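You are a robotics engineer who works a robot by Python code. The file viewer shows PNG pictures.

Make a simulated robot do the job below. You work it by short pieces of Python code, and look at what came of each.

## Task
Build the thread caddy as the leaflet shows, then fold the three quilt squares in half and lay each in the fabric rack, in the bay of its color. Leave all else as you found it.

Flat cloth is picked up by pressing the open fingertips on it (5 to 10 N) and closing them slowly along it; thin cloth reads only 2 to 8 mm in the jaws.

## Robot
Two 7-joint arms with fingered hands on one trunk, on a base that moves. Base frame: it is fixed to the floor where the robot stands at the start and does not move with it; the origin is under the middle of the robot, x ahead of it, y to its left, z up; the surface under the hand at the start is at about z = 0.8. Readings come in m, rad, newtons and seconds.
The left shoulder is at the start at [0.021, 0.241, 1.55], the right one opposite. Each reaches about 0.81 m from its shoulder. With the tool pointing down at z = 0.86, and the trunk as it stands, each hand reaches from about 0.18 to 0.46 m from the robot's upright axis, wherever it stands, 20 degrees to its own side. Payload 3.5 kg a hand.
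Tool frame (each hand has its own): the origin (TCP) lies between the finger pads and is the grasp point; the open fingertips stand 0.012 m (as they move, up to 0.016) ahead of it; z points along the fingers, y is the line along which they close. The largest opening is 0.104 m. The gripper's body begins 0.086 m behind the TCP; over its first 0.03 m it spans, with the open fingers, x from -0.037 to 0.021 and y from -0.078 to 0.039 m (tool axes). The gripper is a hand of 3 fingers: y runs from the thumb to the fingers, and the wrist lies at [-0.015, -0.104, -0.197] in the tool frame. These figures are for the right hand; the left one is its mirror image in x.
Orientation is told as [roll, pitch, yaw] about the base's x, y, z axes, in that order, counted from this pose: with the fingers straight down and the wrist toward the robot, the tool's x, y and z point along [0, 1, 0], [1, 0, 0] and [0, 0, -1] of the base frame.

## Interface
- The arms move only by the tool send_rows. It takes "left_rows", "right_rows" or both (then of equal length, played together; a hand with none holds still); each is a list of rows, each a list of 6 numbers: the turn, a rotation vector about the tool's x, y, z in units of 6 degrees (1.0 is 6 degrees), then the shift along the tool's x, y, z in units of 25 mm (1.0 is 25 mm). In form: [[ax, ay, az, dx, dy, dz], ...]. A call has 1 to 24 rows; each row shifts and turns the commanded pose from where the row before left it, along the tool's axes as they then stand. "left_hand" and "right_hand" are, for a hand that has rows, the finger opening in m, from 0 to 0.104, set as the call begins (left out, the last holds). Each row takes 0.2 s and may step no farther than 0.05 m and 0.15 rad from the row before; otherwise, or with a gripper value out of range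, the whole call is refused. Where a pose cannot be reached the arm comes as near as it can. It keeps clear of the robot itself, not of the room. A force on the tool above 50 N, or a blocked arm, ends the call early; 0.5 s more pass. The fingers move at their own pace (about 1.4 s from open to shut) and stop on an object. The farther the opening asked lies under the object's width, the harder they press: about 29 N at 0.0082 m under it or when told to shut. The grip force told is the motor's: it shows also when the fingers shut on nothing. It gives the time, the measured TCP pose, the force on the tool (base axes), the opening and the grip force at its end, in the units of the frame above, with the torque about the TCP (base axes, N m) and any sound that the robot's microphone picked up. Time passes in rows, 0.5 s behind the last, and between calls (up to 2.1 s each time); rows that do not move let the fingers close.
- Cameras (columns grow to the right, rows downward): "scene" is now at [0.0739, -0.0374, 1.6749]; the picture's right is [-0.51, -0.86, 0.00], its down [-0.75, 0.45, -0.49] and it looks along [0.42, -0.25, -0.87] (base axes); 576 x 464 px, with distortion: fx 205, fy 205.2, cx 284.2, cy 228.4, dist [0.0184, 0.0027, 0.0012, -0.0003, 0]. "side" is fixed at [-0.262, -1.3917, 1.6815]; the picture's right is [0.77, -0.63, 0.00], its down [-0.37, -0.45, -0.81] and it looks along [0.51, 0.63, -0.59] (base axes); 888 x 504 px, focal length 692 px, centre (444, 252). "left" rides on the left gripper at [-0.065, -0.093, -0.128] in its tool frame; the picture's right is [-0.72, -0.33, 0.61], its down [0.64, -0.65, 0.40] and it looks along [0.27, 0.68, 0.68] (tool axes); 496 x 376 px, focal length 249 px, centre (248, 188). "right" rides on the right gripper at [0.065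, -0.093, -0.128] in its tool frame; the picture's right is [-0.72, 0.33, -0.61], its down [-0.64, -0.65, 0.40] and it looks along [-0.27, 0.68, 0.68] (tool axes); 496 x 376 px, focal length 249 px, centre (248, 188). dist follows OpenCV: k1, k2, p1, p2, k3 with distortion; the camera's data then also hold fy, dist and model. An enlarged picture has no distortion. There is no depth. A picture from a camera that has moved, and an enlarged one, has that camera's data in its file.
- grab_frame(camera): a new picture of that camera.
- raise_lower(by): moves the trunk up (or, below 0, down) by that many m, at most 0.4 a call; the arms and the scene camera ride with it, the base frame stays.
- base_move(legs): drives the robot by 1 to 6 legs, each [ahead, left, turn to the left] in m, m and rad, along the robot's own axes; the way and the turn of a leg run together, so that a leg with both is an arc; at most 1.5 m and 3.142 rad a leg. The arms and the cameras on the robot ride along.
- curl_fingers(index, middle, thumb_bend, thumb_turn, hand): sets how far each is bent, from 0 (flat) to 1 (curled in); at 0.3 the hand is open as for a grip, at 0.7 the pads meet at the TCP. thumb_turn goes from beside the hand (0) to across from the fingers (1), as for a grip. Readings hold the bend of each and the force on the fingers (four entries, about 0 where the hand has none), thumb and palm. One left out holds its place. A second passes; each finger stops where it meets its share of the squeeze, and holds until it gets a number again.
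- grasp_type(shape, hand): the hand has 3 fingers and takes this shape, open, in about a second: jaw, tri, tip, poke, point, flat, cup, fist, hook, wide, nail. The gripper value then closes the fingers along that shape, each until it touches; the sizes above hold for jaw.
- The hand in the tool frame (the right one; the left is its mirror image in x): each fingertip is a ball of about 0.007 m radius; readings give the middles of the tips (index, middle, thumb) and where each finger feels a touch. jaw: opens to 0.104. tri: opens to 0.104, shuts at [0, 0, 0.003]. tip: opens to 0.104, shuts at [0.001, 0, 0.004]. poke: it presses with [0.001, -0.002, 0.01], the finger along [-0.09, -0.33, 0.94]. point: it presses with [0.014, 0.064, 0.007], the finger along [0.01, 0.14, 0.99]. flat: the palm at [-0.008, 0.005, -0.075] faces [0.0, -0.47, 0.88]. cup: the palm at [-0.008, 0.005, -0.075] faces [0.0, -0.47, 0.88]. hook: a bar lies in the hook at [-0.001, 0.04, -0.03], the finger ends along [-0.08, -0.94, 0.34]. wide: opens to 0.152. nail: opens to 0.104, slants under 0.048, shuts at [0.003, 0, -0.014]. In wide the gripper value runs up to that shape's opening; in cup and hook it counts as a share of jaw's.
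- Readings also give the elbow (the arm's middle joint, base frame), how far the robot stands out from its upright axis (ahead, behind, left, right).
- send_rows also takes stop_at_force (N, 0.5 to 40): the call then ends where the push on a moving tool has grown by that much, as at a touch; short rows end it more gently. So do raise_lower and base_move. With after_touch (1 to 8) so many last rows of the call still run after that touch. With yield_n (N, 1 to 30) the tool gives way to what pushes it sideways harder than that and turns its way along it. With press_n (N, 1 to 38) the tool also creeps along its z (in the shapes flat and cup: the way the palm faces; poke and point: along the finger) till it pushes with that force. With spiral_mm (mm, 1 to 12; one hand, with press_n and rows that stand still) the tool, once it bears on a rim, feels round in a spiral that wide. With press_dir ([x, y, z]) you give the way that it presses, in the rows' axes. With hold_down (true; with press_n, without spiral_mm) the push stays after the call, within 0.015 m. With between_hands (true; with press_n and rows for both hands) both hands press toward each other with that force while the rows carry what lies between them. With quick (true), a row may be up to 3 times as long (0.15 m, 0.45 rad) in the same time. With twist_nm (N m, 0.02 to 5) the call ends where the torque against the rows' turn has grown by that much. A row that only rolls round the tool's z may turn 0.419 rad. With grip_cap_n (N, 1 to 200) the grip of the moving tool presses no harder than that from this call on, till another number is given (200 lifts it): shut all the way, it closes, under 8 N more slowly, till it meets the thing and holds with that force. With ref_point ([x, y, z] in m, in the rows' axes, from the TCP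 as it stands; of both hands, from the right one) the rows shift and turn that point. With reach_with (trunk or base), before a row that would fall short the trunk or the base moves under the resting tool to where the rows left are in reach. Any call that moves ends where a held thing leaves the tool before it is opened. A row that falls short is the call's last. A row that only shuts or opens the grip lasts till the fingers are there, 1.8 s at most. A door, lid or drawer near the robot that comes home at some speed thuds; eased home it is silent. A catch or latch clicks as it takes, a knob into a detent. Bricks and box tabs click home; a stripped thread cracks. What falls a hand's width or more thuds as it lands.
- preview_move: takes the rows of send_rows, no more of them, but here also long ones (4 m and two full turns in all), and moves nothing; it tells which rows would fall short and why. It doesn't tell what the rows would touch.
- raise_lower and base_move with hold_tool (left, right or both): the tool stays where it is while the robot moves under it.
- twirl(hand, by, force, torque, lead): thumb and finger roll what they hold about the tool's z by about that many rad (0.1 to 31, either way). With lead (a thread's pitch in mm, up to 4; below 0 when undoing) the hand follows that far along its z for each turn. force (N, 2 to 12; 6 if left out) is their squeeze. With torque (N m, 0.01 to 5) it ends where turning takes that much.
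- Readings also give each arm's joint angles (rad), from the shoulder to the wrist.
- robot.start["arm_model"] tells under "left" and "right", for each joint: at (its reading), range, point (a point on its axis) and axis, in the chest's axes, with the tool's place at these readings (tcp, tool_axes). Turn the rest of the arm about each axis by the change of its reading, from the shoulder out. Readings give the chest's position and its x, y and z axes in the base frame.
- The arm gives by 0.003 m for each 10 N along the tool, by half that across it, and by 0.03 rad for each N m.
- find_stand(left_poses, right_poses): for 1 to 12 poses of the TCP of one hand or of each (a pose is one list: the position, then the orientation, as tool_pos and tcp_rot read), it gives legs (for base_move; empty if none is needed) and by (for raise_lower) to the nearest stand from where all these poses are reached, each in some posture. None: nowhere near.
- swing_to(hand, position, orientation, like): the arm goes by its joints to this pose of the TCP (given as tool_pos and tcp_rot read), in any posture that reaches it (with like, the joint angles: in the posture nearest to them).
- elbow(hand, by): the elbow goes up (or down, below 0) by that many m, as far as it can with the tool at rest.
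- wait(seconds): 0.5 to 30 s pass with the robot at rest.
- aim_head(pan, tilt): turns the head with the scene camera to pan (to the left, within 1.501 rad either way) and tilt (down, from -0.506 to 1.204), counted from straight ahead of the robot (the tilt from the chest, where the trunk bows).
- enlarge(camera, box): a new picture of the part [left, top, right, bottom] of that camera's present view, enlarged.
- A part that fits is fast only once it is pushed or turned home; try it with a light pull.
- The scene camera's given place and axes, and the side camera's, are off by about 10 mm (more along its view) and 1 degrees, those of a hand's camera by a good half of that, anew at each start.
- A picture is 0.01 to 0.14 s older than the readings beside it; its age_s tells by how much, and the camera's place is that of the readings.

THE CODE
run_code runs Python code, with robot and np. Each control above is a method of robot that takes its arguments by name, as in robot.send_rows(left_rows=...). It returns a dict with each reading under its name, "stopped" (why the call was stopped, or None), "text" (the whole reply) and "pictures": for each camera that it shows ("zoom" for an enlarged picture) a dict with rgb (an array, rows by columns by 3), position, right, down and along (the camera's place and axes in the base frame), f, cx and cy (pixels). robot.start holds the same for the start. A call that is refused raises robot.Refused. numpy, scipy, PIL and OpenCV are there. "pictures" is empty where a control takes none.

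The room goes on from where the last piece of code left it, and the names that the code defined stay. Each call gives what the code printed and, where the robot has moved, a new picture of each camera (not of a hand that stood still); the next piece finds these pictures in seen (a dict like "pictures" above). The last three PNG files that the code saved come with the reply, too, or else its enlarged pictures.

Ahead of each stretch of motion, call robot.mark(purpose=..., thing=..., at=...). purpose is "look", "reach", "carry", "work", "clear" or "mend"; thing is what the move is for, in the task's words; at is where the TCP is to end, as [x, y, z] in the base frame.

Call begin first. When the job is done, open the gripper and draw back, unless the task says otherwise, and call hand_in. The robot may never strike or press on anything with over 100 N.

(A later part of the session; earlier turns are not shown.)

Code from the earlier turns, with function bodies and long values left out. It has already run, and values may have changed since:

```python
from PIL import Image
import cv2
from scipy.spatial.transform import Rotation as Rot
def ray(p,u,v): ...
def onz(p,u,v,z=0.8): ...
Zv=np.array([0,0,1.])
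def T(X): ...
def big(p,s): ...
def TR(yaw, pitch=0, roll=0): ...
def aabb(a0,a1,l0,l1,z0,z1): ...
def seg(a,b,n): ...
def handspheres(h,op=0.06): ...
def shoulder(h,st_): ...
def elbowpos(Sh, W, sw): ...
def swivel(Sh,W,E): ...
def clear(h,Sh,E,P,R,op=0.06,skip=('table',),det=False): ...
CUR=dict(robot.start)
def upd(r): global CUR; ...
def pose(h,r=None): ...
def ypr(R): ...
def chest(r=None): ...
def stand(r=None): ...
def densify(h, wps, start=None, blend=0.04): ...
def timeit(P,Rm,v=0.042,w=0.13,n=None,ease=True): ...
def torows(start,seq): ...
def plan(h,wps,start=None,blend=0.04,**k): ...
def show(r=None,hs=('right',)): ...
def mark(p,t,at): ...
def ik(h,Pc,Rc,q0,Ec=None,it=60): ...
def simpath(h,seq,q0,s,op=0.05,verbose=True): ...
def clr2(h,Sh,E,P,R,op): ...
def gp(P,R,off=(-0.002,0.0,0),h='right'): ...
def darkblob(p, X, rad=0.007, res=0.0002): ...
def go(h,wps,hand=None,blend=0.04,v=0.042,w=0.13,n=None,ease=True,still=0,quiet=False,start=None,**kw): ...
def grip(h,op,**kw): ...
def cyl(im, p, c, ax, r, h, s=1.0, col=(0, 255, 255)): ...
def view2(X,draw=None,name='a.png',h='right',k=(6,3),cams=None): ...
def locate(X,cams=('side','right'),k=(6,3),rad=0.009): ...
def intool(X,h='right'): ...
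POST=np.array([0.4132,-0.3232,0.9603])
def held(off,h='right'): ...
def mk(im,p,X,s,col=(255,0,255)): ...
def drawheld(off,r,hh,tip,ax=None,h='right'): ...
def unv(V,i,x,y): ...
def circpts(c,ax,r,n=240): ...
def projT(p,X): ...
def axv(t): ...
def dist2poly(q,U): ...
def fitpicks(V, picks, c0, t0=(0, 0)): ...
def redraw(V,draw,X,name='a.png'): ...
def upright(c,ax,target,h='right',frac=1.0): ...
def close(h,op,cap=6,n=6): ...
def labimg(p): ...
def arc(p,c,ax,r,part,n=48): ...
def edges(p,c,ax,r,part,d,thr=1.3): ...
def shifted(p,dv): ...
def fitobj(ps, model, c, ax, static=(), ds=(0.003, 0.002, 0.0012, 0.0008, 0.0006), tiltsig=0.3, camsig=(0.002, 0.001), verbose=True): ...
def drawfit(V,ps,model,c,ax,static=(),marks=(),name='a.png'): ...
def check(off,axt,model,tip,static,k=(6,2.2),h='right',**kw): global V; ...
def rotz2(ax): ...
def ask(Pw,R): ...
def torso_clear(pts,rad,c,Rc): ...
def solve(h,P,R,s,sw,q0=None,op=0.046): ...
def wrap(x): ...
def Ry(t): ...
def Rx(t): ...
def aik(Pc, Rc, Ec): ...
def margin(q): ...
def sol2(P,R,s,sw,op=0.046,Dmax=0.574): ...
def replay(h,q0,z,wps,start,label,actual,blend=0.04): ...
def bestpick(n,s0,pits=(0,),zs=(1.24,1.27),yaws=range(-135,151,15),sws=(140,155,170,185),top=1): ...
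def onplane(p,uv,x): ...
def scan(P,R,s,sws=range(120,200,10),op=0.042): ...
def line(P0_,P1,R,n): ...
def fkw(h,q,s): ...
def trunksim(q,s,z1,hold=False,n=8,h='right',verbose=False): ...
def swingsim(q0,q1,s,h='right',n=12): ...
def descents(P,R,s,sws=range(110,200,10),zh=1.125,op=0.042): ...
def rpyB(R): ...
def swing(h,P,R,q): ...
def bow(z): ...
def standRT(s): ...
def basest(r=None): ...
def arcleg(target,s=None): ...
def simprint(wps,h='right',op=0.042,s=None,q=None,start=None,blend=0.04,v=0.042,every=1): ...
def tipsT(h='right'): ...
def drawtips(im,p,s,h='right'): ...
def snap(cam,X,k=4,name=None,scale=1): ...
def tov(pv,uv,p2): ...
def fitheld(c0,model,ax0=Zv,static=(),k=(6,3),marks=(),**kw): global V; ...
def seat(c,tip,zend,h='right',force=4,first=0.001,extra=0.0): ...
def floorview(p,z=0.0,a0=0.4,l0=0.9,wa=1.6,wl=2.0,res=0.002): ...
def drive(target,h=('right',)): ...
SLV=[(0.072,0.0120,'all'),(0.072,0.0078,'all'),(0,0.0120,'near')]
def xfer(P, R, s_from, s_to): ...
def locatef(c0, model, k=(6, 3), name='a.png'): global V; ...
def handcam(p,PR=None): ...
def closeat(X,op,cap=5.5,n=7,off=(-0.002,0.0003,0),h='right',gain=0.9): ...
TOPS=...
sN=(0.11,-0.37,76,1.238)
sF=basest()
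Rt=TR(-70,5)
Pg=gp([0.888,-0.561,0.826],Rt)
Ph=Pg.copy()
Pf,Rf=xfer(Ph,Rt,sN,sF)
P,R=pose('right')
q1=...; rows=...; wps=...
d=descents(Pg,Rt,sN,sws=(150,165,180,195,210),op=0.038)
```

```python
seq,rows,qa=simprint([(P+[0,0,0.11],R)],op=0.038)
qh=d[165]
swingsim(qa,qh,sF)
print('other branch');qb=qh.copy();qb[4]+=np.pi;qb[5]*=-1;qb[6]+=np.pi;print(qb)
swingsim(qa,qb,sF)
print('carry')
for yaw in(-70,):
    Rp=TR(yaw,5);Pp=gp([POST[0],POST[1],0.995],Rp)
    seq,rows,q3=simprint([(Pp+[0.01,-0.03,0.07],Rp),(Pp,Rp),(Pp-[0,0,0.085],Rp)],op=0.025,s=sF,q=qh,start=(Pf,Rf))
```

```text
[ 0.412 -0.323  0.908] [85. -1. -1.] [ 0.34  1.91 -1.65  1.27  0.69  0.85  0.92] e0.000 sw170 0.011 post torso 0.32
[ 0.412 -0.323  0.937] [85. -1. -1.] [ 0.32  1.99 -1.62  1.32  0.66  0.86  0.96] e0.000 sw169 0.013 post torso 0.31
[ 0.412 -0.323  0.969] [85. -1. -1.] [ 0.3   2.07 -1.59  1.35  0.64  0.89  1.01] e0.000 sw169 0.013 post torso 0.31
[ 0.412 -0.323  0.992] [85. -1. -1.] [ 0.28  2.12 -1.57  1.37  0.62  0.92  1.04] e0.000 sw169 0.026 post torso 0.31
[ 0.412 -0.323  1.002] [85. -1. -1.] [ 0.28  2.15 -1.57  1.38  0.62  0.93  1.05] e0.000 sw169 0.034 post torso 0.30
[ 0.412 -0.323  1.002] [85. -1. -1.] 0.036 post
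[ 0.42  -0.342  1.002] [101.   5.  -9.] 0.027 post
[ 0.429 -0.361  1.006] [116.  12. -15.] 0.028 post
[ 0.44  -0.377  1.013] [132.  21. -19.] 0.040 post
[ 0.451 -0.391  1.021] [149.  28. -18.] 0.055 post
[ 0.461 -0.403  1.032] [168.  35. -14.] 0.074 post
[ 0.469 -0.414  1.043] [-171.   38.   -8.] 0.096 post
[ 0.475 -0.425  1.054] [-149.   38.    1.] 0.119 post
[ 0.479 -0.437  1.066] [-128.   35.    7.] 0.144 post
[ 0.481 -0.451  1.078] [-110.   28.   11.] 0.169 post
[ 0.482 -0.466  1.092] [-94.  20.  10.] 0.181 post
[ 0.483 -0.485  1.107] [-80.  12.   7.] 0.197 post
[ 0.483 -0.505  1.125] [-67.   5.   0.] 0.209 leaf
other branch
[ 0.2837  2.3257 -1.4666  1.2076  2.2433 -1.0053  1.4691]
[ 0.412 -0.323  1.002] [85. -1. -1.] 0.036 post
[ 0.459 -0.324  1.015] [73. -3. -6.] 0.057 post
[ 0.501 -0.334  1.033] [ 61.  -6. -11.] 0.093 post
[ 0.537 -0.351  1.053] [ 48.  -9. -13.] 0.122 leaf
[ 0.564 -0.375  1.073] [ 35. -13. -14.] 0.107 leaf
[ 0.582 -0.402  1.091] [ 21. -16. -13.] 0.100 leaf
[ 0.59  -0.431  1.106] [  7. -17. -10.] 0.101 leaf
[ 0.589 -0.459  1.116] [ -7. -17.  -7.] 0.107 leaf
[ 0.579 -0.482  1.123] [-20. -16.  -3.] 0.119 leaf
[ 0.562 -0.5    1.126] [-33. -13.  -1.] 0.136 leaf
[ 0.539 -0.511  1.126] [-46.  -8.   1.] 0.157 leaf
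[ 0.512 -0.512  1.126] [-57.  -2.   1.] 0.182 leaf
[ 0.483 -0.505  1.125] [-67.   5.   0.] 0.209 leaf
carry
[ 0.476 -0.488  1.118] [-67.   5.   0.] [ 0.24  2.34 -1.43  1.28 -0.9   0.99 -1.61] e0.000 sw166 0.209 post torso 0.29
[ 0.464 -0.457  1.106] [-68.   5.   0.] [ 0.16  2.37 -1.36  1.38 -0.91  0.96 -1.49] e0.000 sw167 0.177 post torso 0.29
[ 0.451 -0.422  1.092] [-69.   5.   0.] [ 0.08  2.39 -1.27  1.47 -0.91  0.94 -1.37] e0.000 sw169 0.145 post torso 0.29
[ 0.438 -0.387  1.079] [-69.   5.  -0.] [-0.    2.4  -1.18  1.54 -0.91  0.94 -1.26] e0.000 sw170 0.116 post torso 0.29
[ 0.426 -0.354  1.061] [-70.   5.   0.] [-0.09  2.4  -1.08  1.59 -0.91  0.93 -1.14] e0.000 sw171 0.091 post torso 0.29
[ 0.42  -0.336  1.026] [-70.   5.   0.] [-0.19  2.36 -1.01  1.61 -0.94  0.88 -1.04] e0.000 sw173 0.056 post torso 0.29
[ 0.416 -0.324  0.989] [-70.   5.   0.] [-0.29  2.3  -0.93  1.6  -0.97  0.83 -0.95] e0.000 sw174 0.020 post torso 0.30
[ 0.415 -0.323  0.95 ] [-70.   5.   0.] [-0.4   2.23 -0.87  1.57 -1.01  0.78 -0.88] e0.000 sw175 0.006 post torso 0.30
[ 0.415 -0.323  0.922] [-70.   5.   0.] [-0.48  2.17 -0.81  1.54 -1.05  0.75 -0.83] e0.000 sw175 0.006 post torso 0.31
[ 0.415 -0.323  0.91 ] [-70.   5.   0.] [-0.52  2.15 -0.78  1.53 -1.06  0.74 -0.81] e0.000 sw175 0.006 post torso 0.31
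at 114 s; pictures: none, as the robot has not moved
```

```python
P,R=pose('right')
seq,rows=plan('right',[(P+[0,0,0.112],R)],v=0.035)
mark('clear','sleeve',seq[-1][0])
r=upd(robot.send_rows(right_rows=[[0.]*6]*2+rows,right_hand=0.040));show(r)
V=view2(POST-[0,0,0.09],k=(5,2))
```

```text
t 116.9 stopped None stand [-0.2994 -0.3219 79.0933  1.2382]
right P [ 0.4143 -0.3248  1.0039] ypr [85.2 -1.  -0.6] F [-0.4  0.4  0.2] op 0.0384 grip 0.0 
   q [0.269, 2.147, -1.567, 1.363, 0.621, 0.948, 1.058] E [ 0.1965 -0.4174  1.3724] sw 171 D 0.487 clr (np.float64(0.03691859076234338), 'post')
   fingers [0.1, 0.0, 0.0, 0.0, 0.1, 0.1] [[0.0064, 0.0268, 0.0038], [-0.011, 0.0267, 0.0041], [-0.0002, -0.028, 0.0032]]
{"right joints allow a turn about the tool's z of": [3.84, -1.222]}
at 117 s; pictures: scene, right, side, a.png
```

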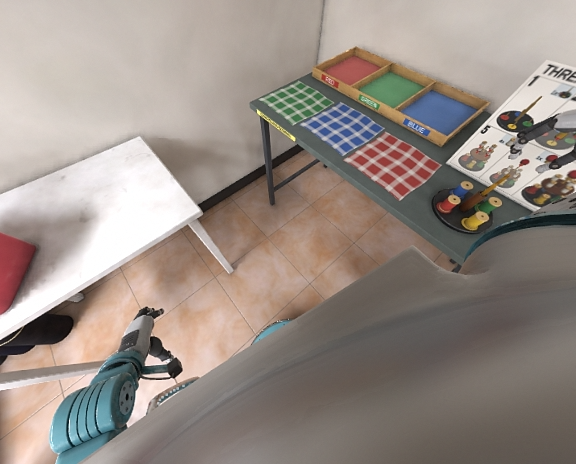

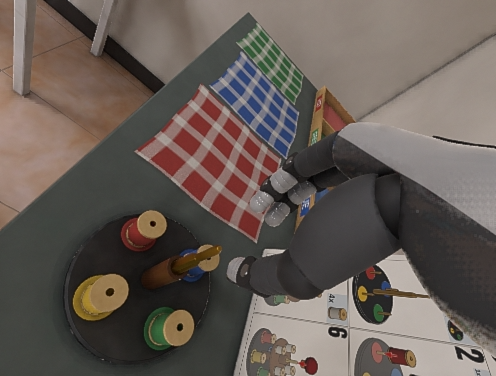

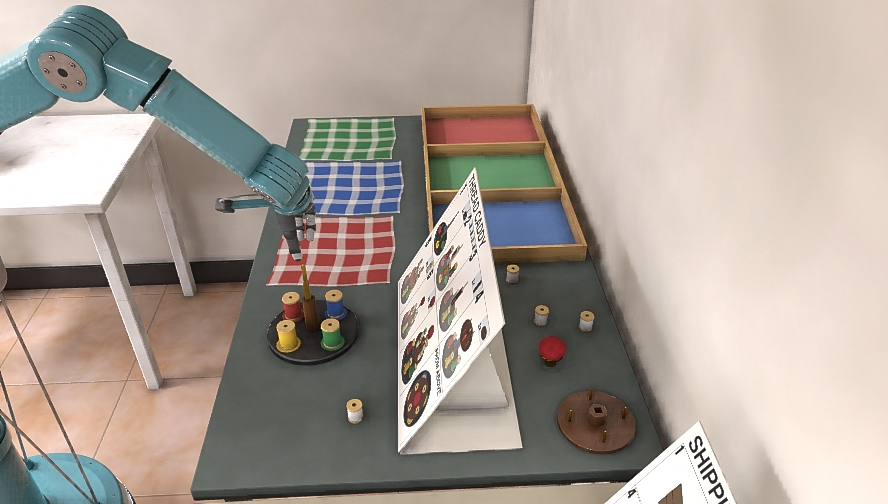

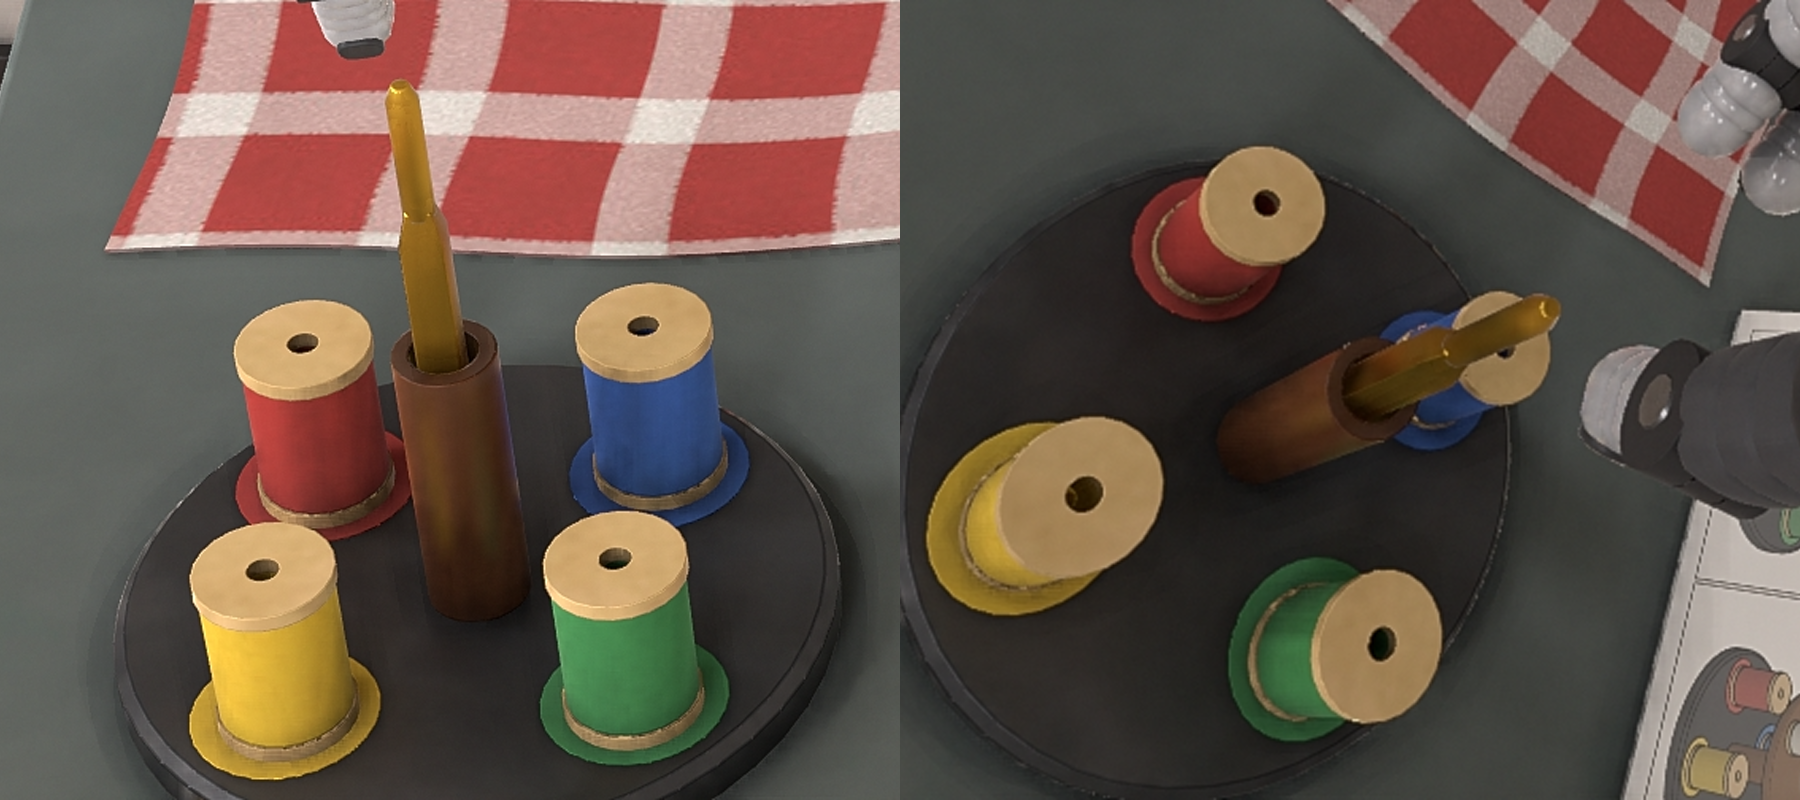

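```python
c,ax,ps=fitobj([v[0] for v in V],SLV,np.array([POST[0],POST[1],0.813]),Zv,TOPS);print('sleeve foot',c,np.degrees(ax[:2]))
mark('reach','upper tray',Pg)
swing('right',Pf,Rf,qb)
```

```text
inliers [(57, 74), (76, 98), (41, 68), (68, 100)] dv [ 0.0006  0.0001  0.0001  0.     -0.0001 -0.      0.0002  0.0013  0.0018  0.0013 -0.0014  0.0008]
sleeve foot [ 0.4137 -0.322   0.8141] [-0.1295 -0.4446]
t 119.9 stopped None stand [-0.2993 -0.3219 79.0933  1.2381]
right P [ 0.4824 -0.5045  1.1243] ypr [-67.    5.2   0.3] F [ 0.2  0.5 -0.6] op 0.0384 grip 0.1 
   q [0.332, 2.323, -1.456, 1.203, 2.194, -1.03, 1.487] E [ 0.1636 -0.4307  1.4154] sw 162 D 0.509 clr (np.float64(0.21061674185960932), 'leaf')
   fingers [0.0, 0.0, 0.1, 0.1, 0.1, 0.1] [[0.0064, 0.0268, 0.0038], [-0.011, 0.0267, 0.0041], [-0.0002, -0.028, 0.0032]]
at 120 s; pictures: scene, right, side
```

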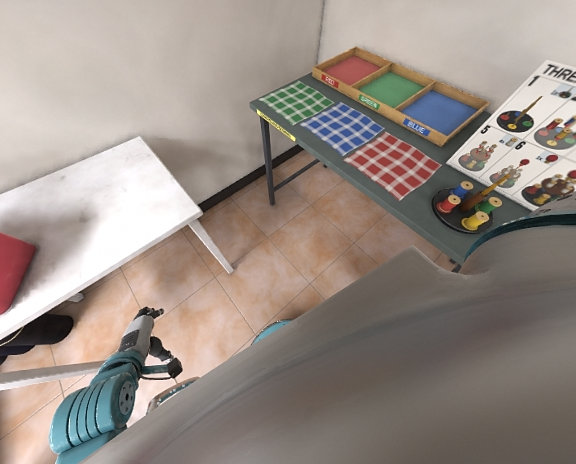

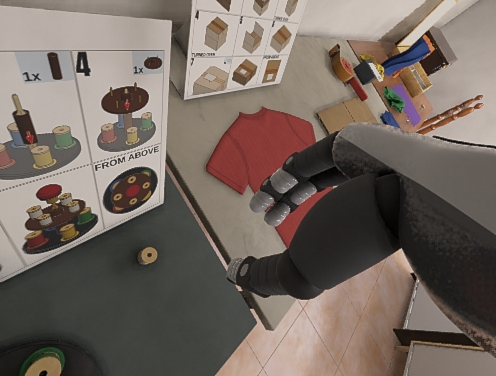

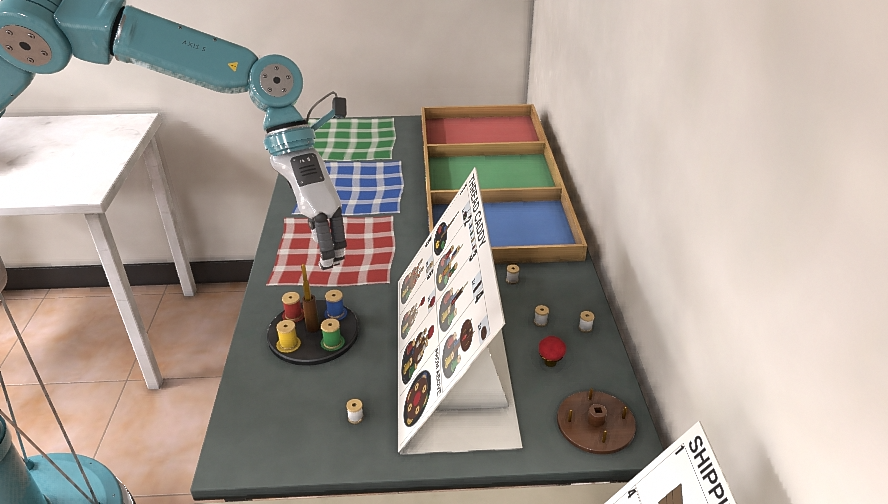

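```python
drive((0.108,-0.37,76))
s=basest()
seq,rows,q2=simprint([(Pg+[0,0,0.2],Rt),(Pg,Rt)],op=0.038)
```

```text
t 122.5 stopped None stand [ 0.1071 -0.3307 76.2983  1.2367]
right P [ 0.8822 -0.5522  1.1251] ypr [-69.7   5.    0.2] F [ 0.2 -0.5  0.2] op 0.0384 grip 0.1 
   q [0.332, 2.323, -1.456, 1.203, 2.192, -1.03, 1.485] E [ 0.5723 -0.4628  1.4149] sw 162 D 0.513 clr (np.float64(0.06443296106194188), 'wall')
   fingers [0.0, 0.0, 0.0, 0.0, 0.0, 0.1] [[0.0064, 0.0268, 0.0038], [-0.011, 0.0267, 0.0041], [-0.0002, -0.028, 0.0032]]
   base [ 0.0986 -0.3658 76.2983  1.2367]
[ 0.884 -0.554  1.105] [-70.   5.   0.] [ 0.33  2.28 -1.47  1.2   2.18 -1.    1.51] e0.000 sw162 0.063 wall torso 0.30
[ 0.887 -0.557  1.069] [-70.   5.   0.] [ 0.33  2.22 -1.51  1.2   2.16 -0.93  1.56] e0.000 sw164 0.060 wall torso 0.30
[ 0.889 -0.56   1.028] [-70.   5.   0.] [ 0.33  2.14 -1.55  1.19  2.15 -0.86  1.6 ] e0.000 sw166 0.057 wall torso 0.31
[ 0.89  -0.56   0.988] [-70.   5.   0.] [ 0.32  2.05 -1.58  1.17  2.13 -0.8   1.65] e0.000 sw168 0.056 wall torso 0.31
[ 0.89  -0.56   0.947] [-70.   5.   0.] [ 0.31  1.96 -1.61  1.13  2.12 -0.74  1.7 ] e0.000 sw170 0.056 wall torso 0.32
[ 0.89  -0.56   0.907] [-70.   5.   0.] [ 0.3   1.85 -1.64  1.07  2.12 -0.69  1.73] e0.000 sw172 0.056 wall torso 0.32
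[ 0.89  -0.56   0.866] [-70.   5.   0.] [ 0.3   1.74 -1.68  0.98  2.14 -0.66  1.74] e0.000 sw174 0.046 leaf torso 0.33
[ 0.89  -0.56   0.838] [-70.   5.   0.] [ 0.3   1.64 -1.71  0.89  2.18 -0.64  1.73] e0.000 sw176 0.026 leaf torso 0.33
[ 0.89  -0.56   0.826] [-70.   5.   0.] [ 0.3   1.6  -1.72  0.85  2.2  -0.63  1.72] e0.000 sw177 0.017 leaf torso 0.33
at 123 s; pictures: scene, right, left, side
```

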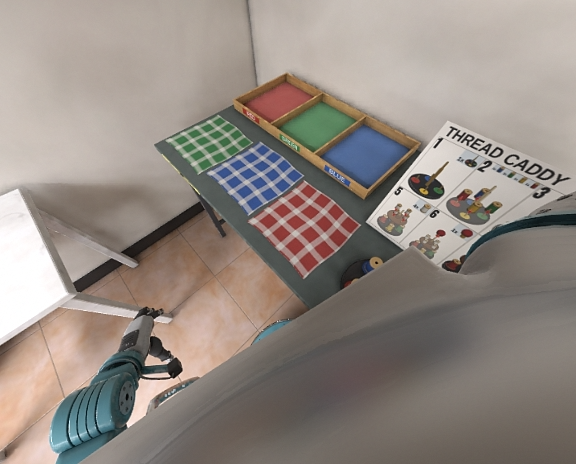

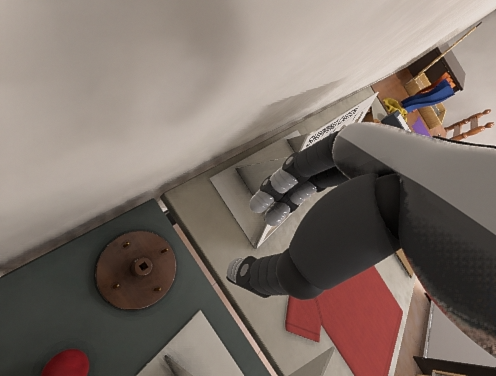

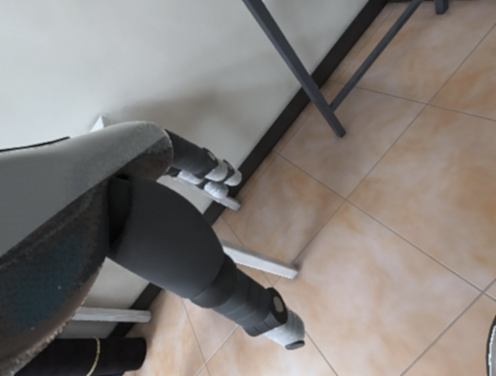

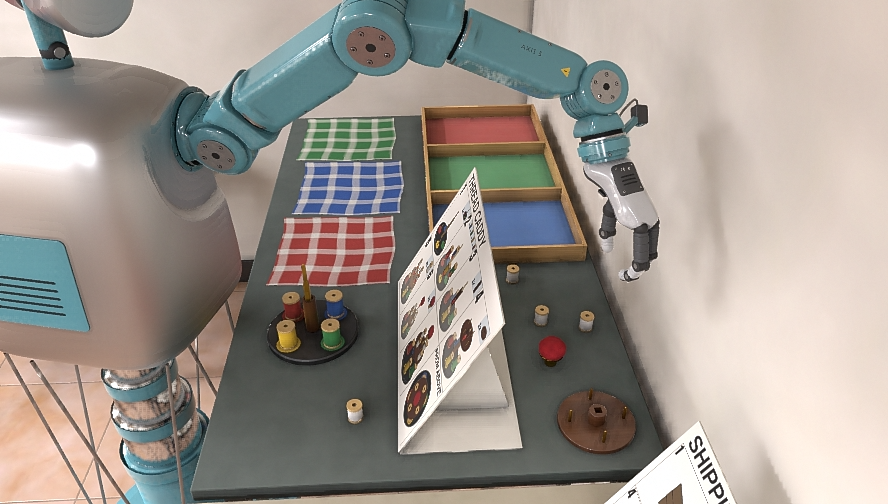

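```python
TRAY=[(0.030,0.014,'all'),(0.008,0.062,'all')]
def drawtray(c,ax,yaw,name='a.png',extra=()):
    ims=[]
    e1=np.array([np.cos(yaw),np.sin(yaw),0]);e1-=ax*(e1@ax);e1/=np.linalg.norm(e1);e2=np.cross(ax,e1)
    for p,s,u in V:
        im=big(p,s)
        def pl(X,col,closed=True):
            U=projT(p,X)[0];cv2.polylines(im,[np.round(((U+0.5)*s-0.5)*16).astype(np.int32)],closed,col,1,cv2.LINE_AA,4)
        for hh,rr in((0.030,0.014),(0.008,0.062)):
            for x in projT(p,circpts(c+ax*hh,ax,rr,60))[0]: cv2.circle(im,tuple(np.round(((x+0.5)*s-0.5)*16).astype(int)),14,(0,255,255),-1,cv2.LINE_AA,4)
        pl(np.array([c+ax*0.030+0.0056*(i*e1+j*e2) for i,j in((1,1),(1,-1),(-1,-1),(-1,1))]),(0,255,0))
        for e in(e1,e2,-e1,-e2): pl(np.array([c+0.044*e+ax*0.008,c+0.044*e+ax*0.0333]),(255,0,255),False)
        mk(im,p,c,s,(0,255,255))
        for X in extra: mk(im,p,X,s,(255,255,255))
        ims.append(im[:800,u:u+900])
    Image.fromarray(np.hstack(ims)).save(name)
c0=np.array([0.888,-0.561,0.8007])
V=view2(c0+[0,0,0.015],k=(5,3.6))
for v in V:
    c,ax,p=fitobj([v[0]],TRAY,c0,Zv,tiltsig=1e-4,camsig=(1e-5,1e-5),verbose=False);top=c+Zv*0.03
    print(v[0]['cam'],c,T(onz(v[0],*projT(v[0],top)[0][0],0.8307)))
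drawtray(c0,Zv,0)
```

```text
side [ 0.8891 -0.5574  0.7958] [ 0.8875 -0.5615  0.8307]
right [ 0.889  -0.5602  0.799 ] [ 0.8892 -0.5598  0.8307]
at 123 s; pictures: a.png
```

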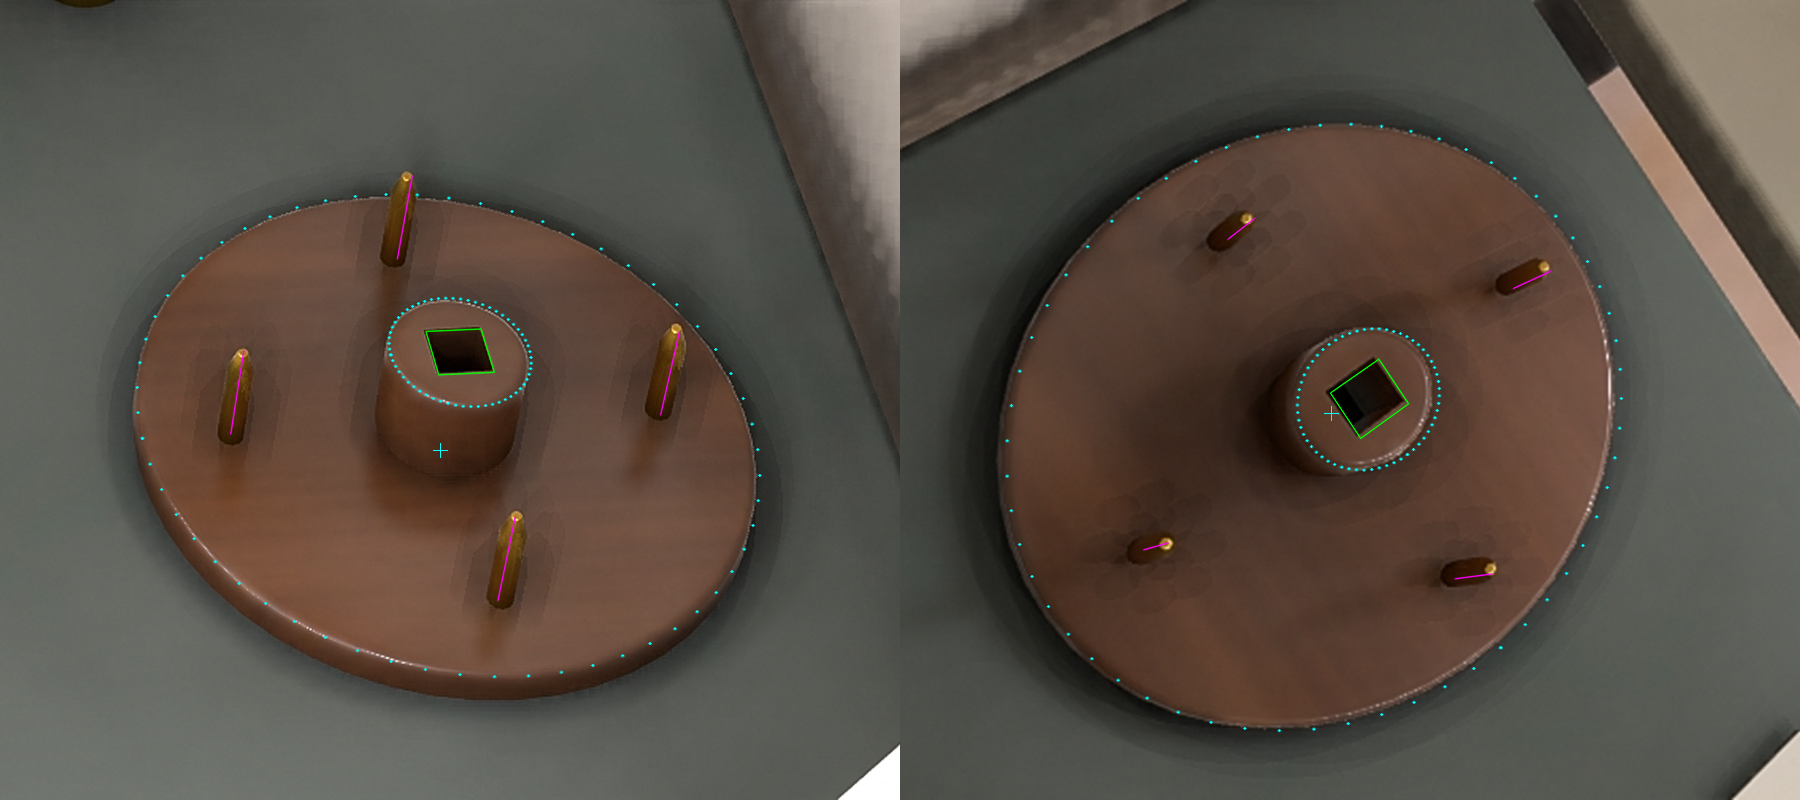

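```python
Rt=TR(-69,6);Xh=np.array([0.8885,-0.5605,0.826]);Pg=gp(Xh,Rt)
go('right',[(Pg+[0,0,0.2],Rt),(Pg+[0,0,0.022],Rt)])
V=view2(c0+[0,0,0.02],k=(5,1.6))
for v in V:
    c,ax,p=fitobj([v[0]],TRAY,np.array([0.8885,-0.5605,0.8007]),Zv,tiltsig=1e-4,camsig=(1e-5,1e-5),verbose=False);top=c+Zv*0.03
    X=T(onz(v[0],*projT(v[0],top)[0][0],0.8307));print(v[0]['cam'],c,X)
drawtray(np.array([0.8885,-0.5605,0.8007]),Zv,0.01)
```

```text
t 124.8 stopped None stand [ 0.1097 -0.3309 76.302   1.2375]
right P [ 0.8906 -0.5594  0.8476] ypr [-69.3   6.1   0. ] F [-0.3  0.2  0.4] op 0.0384 grip 0.1 
   q [0.391, 1.682, -1.778, 0.929, 2.182, -0.635, 1.696] E [ 0.6403 -0.4471  1.2387] sw 175 D 0.544 clr (np.float64(0.03530050757697035), 'leaf')
   fingers [0.1, 0.0, 0.1, 0.1, 0.0, 0.0] [[0.0064, 0.0268, 0.0038], [-0.011, 0.0267, 0.0041], [-0.0002, -0.028, 0.0032]]
{"right joints allow a turn about the tool's z of": [0.349, -0.698]}
   miss mm [ 0.3  0.3 -0.4]
side [ 0.8889 -0.5579  0.7965] [ 0.8875 -0.5615  0.8307]
right [ 0.8876 -0.5613  0.7984] [ 0.8882 -0.5597  0.8307]
at 125 s; pictures: scene, right, side, a.png
```

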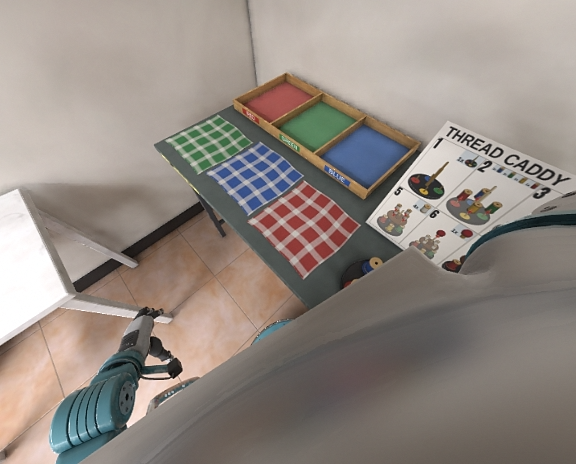

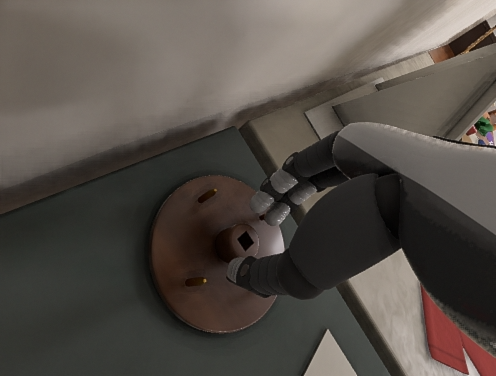

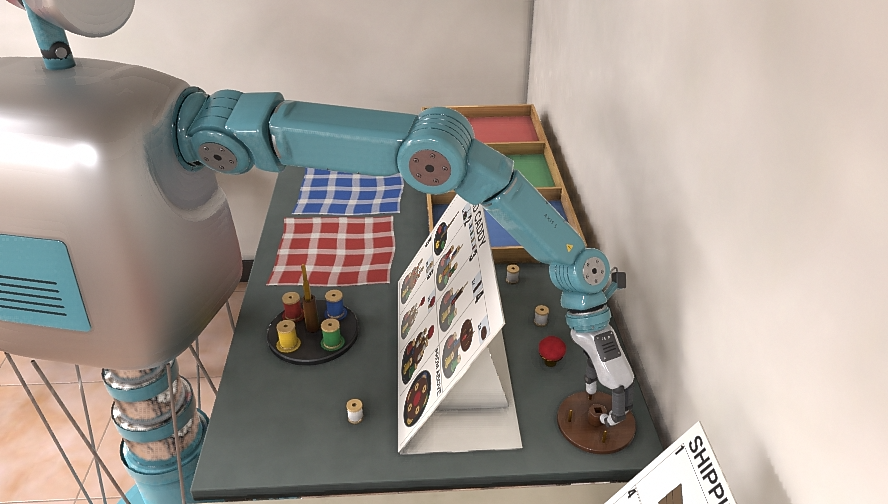

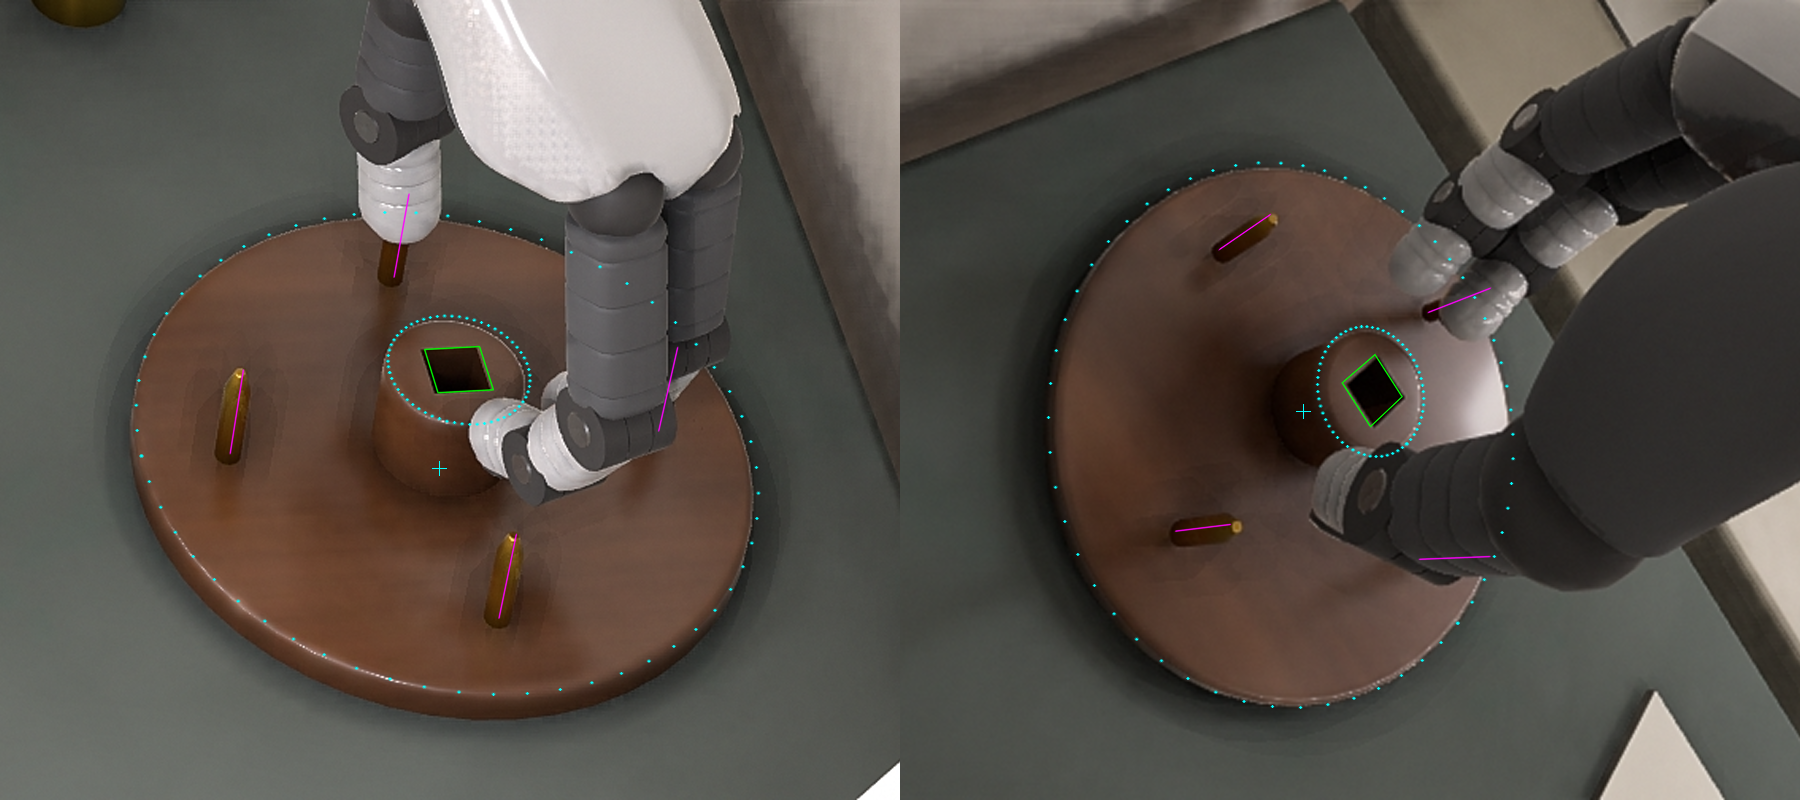

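```python
P,R=pose('right')
def onplane(V,i,x,y,n,d):
    p=V[i][0];o,dd=ray(p,*unv(V,i,x,y));o=R.T@(T(o)-P);dd=R.T@T(dd);t=(d-o@n)/(dd@n);return o+dd*t
for nm,xy in(('DIP',(521,465)),('PIP',(577,425)),('tip',(488,432))):
    print(nm,[onplane(V,0,*xy,np.array([1,0,0.]),x).round(4) for x in(-0.012,-0.02,-0.025)])
print('thumb joint',[onplane(V,0,367,122,np.array([1,0,0.]),x).round(4) for x in(-0.005,-0.01)])
for nm,xy in(('idx DIP',(1441,191)),('idx PIP',(1524,116)),('thumb IP',(1375,490))):
    print(nm,[onplane(V,1,*xy,np.array([1,0,0.]),x).round(4) for x in(0.010,0.015,0.02)])
Xh=np.array([0.8881,-0.5602,0.826]);s=basest()
for yaw in(-46,-50,-54):
  for pit,rol in((0,0),(6,0),(10,0),(6,6),(6,-6),(0,-8),(0,8),(8,8),(8,-8)):
    R2=TR(yaw,pit,rol);P2=gp(Xh,R2)
    seq,rows=plan('right',[(P2+[0,0,0.018],R2),(P2,R2)]);o=simpath('right',seq,CUR['right_joint angles'],s,0.038,verbose=False);q=o[-1][0];pts=fkw('right',q,s)[2]
    print(yaw,pit,rol,q.round(2),'sw%d'%swivel(pts[1],pts[5],pts[3]),'%.3f %s'%clr2('right',pts[1],pts[3],P2,R2,0.038))
```

```text
DIP [array([-0.012 ,  0.0336,  0.0017]), array([-0.02  ,  0.0407, -0.0123]), array([-0.025 ,  0.0451, -0.021 ])]
PIP [array([-0.012 ,  0.0434, -0.0245]), array([-0.02  ,  0.0503, -0.0381]), array([-0.025 ,  0.0546, -0.0466])]
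tip [array([-0.012 ,  0.0231,  0.0048]), array([-0.02  ,  0.0304, -0.0092]), array([-0.025 ,  0.0349, -0.018 ])]
thumb joint [array([-0.005 , -0.0383, -0.0157]), array([-0.01  , -0.0333, -0.0241])]
idx DIP [array([0.01  , 0.0466, 0.0003]), array([ 0.015 ,  0.0346, -0.0101]), array([ 0.02  ,  0.0226, -0.0205])]
idx PIP [array([ 0.01  ,  0.0579, -0.0233]), array([ 0.015 ,  0.045 , -0.0317]), array([ 0.02  ,  0.0321, -0.0402])]
thumb IP [array([ 0.01  , -0.0386, -0.0212]), array([ 0.015 , -0.0435, -0.0299]), array([ 0.02  , -0.0484, -0.0385])]
-46 0 0 [ 0.22  1.69 -1.71  1.13  1.54 -0.3   2.07] sw-178 0.001 leaf
-46 6 0 [ 0.41  1.68 -1.91  1.03  2.19 -0.29  1.41] sw-178 0.012 leaf
-46 10 0 [ 0.57  1.66 -2.09  0.94  2.58 -0.35  1.03] sw-176 0.018 leaf
-46 6 6 [ 0.44  1.7  -1.99  1.1   2.19 -0.14  1.49] sw-175 0.004 leaf
-46 6 -6 [ 0.4   1.64 -1.85  0.94  2.17 -0.44  1.35] sw178 0.017 leaf
-46 0 -8 [ 0.31  1.65 -1.71  1.03  1.73 -0.49  1.74] sw175 0.010 leaf
-46 0 8 [ 0.27  1.71 -1.83  1.21  0.85 -0.18  2.86] sw-174 -0.010 leaf
-46 8 8 [ 0.7   1.72 -2.22  1.08  2.45 -0.14  1.21] sw-177 0.004 leaf
-46 8 -8 [ 0.43  1.62 -1.89  0.86  2.31 -0.51  1.18] sw179 0.020 leaf
-50 0 0 [ 0.25  1.69 -1.71  1.11  1.63 -0.36  2.02] sw179 0.003 leaf
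-50 6 0 [ 0.39  1.67 -1.88  1.01  2.17 -0.34  1.48] sw-178 0.014 leaf
-50 10 0 [ 0.52  1.65 -2.03  0.93  2.54 -0.39  1.13] sw-177 0.019 leaf
-50 6 6 [ 0.37  1.7  -1.92  1.09  2.13 -0.19  1.61] sw-175 0.006 leaf
-50 6 -6 [ 0.4   1.63 -1.84  0.91  2.18 -0.5   1.38] sw178 0.018 leaf
-50 0 -8 [ 0.33  1.64 -1.7   0.98  1.79 -0.56  1.72] sw174 0.011 leaf
-50 0 8 [ 0.16  1.71 -1.72  1.2   1.1  -0.21  2.68] sw-174 -0.007 leaf
-50 8 8 [ 0.56  1.7  -2.09  1.08  2.38 -0.16  1.36] sw-176 0.005 leaf
-50 8 -8 [ 0.42  1.6  -1.87  0.82  2.33 -0.56  1.22] sw179 0.021 leaf
-54 0 0 [ 0.27  1.68 -1.71  1.08  1.7  -0.42  2.  ] sw178 0.006 leaf
-54 6 0 [ 0.38  1.66 -1.86  0.99  2.17 -0.4   1.54] sw-179 0.016 leaf
-54 10 0 [ 0.48  1.64 -1.99  0.91  2.51 -0.43  1.22] sw-177 0.020 leaf
-54 6 6 [ 0.35  1.69 -1.87  1.08  2.1  -0.24  1.7 ] sw-176 0.007 leaf
-54 6 -6 [ 0.4   1.61 -1.83  0.87  2.2  -0.55  1.42] sw177 0.019 leaf
-54 0 -8 [ 0.35  1.62 -1.7   0.94  1.84 -0.62  1.71] sw173 0.012 leaf
-54 0 8 [ 0.15  1.71 -1.68  1.19  1.29 -0.26  2.53] sw-175 -0.006 leaf
-54 8 8 [ 0.46  1.7  -2.    1.07  2.31 -0.2   1.5 ] sw-175 0.007 leaf
-54 8 -8 [ 0.41  1.58 -1.86  0.78  2.35 -0.62  1.26] sw178 0.021 leaf
at 125 s; pictures: none, as the robot has not moved
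```

```python
Rt=TR(-55,7,-3);Pg=gp(Xh,Rt)
print(Pg)
seq=[(Pg+[0,0,0.019],Rot.from_matrix(pose('right')[1]).as_matrix()@Rot.from_rotvec(Rot.from_matrix(pose('right')[1].T@Rt).as_rotvec()*0.45).as_matrix()),(Pg+[0,0,0.014],pose('right')[1]@Rot.from_rotvec(Rot.from_matrix(pose('right')[1].T@Rt).as_rotvec()*0.9).as_matrix()),(Pg+[0,0,0.007],Rt),(Pg+[0,0,0.002],Rt),(Pg,Rt)]
r=upd(robot.send_rows(right_rows=torows(pose('right'),seq),stop_at_force=3));show(r)
V=view2(c0+[0,0,0.02],k=(5,1.6));drawtray(np.array([0.8881,-0.5602,0.8007]),Zv,0.01);print(intool(Xh))
```

```text
[ 0.8897 -0.559   0.8259]
t 126.3 stopped None stand [ 0.1097 -0.3309 76.302   1.2374]
right P [ 0.8904 -0.559   0.8271] ypr [-54.5   6.8  -2.8] F [-0.9 -1.  -0.2] op 0.0384 grip 0.1 
   q [0.4, 1.641, -1.859, 0.92, 2.258, -0.48, 1.422] E [ 0.6406 -0.4445  1.2289] sw -180 D 0.545 clr (np.float64(0.02006037464544562), 'leaf')
   fingers [0.1, 0.0, 0.0, 0.0, 0.1, 0.0] [[0.0064, 0.0268, 0.0038], [-0.011, 0.0267, 0.0041], [-0.0002, -0.028, 0.0032]]
{"right joints allow a turn about the tool's z of": [0.349, -0.349]}
[-0.0025 -0.0002  0.0013]
at 126 s; pictures: scene, right, side, a.png
```

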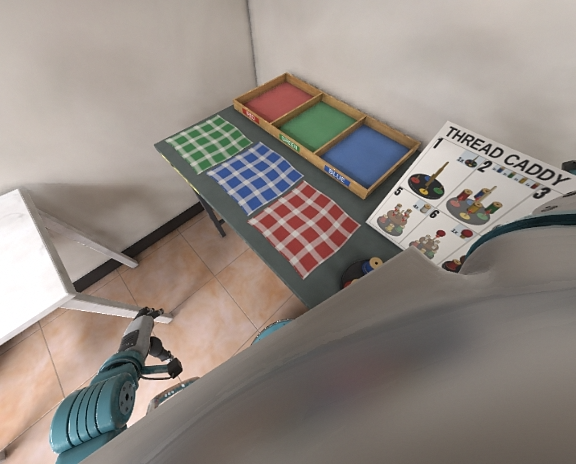

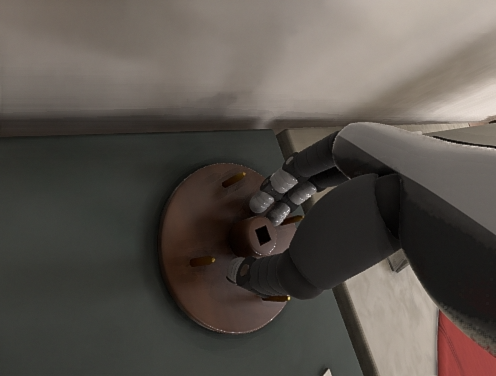

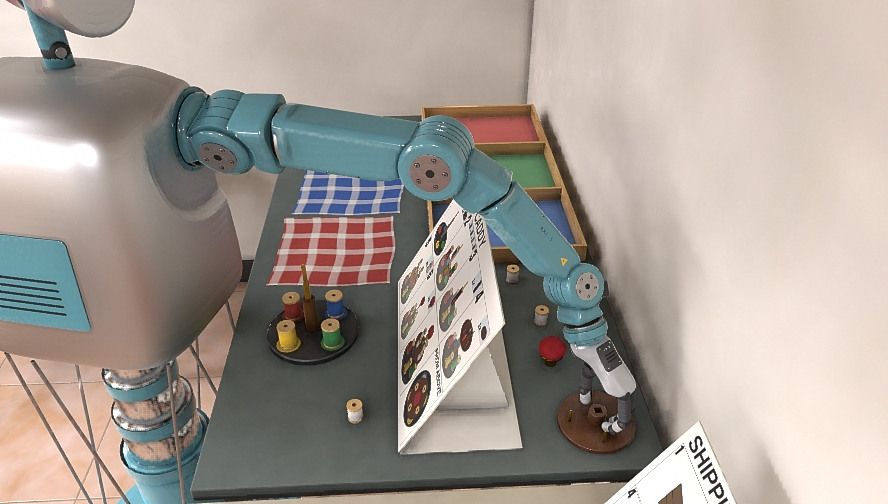

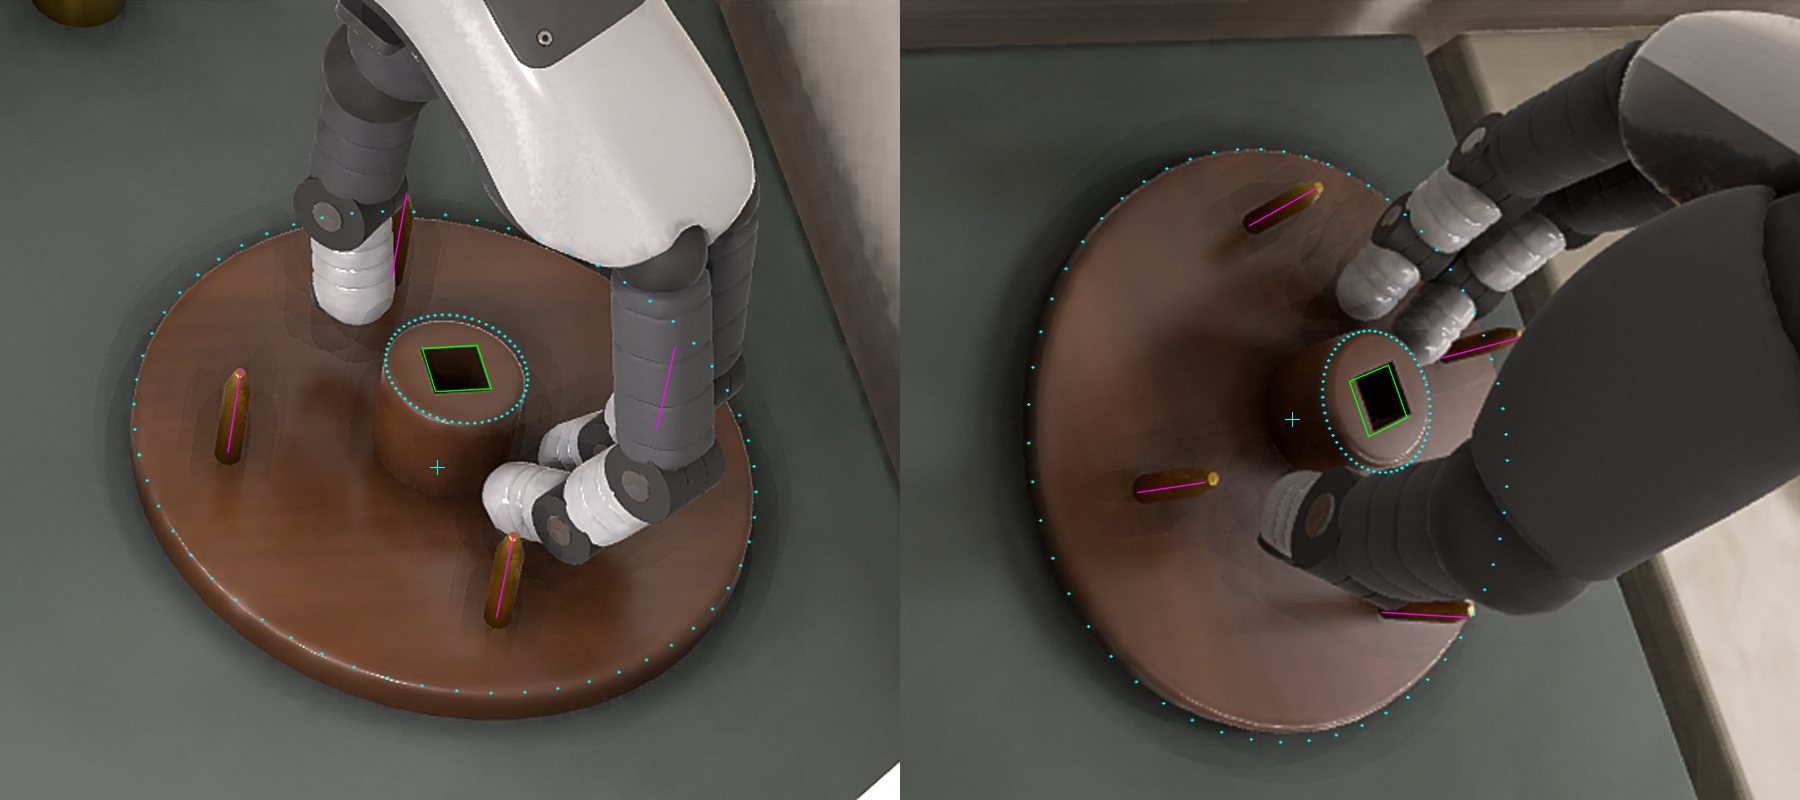

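```python
P,R=pose('right')
rows=torows((P,R),[(P+[-0.0002,0,-0.002],R)])+[[0.]*6]*7
r=upd(robot.send_rows(right_rows=rows,right_hand=0.019,grip_cap_n=6.5));show(r)
V=view2(c0+[0,0,0.02],k=(5,1.6));drawtray(np.array([0.8881,-0.5602,0.8007]),Zv,0.01);print(intool(Xh))
```

```text
t 128.5 stopped None stand [ 0.1098 -0.3308 76.302   1.2374]
right P [ 0.8888 -0.5593  0.8237] ypr [-54.5   6.8  -2.8] F [ 0.2 -0.3  0.4] op 0.0217 grip 4.7 
   q [0.396, 1.634, -1.862, 0.92, 2.258, -0.473, 1.428] E [ 0.6407 -0.444   1.2255] sw -179 D 0.545 clr (np.float64(0.01683863380110944), 'leaf')
   fingers [2.4, 1.6, 0.0, 0.1, 3.4, 0.1] [[0.0059, 0.0167, 0.0043], [-0.0111, 0.0193, 0.0038], [-0.0001, -0.0195, 0.0035]]
{'left_mean force': [0.15, 0.0, 0.07], 'right_mean force': [0.21, -0.46, 0.1], 'right_touch': [[0.0022, 0.0131, 0.0047], [-0.0099, 0.0134, 0.0036], [-0.0026, -0.0138, 0.0032]], "right joints allow a turn about the tool's z of": [0.349, -0.175]}
[-0.0012  0.0001 -0.0023]
at 129 s; pictures: scene, right, side, a.png
```

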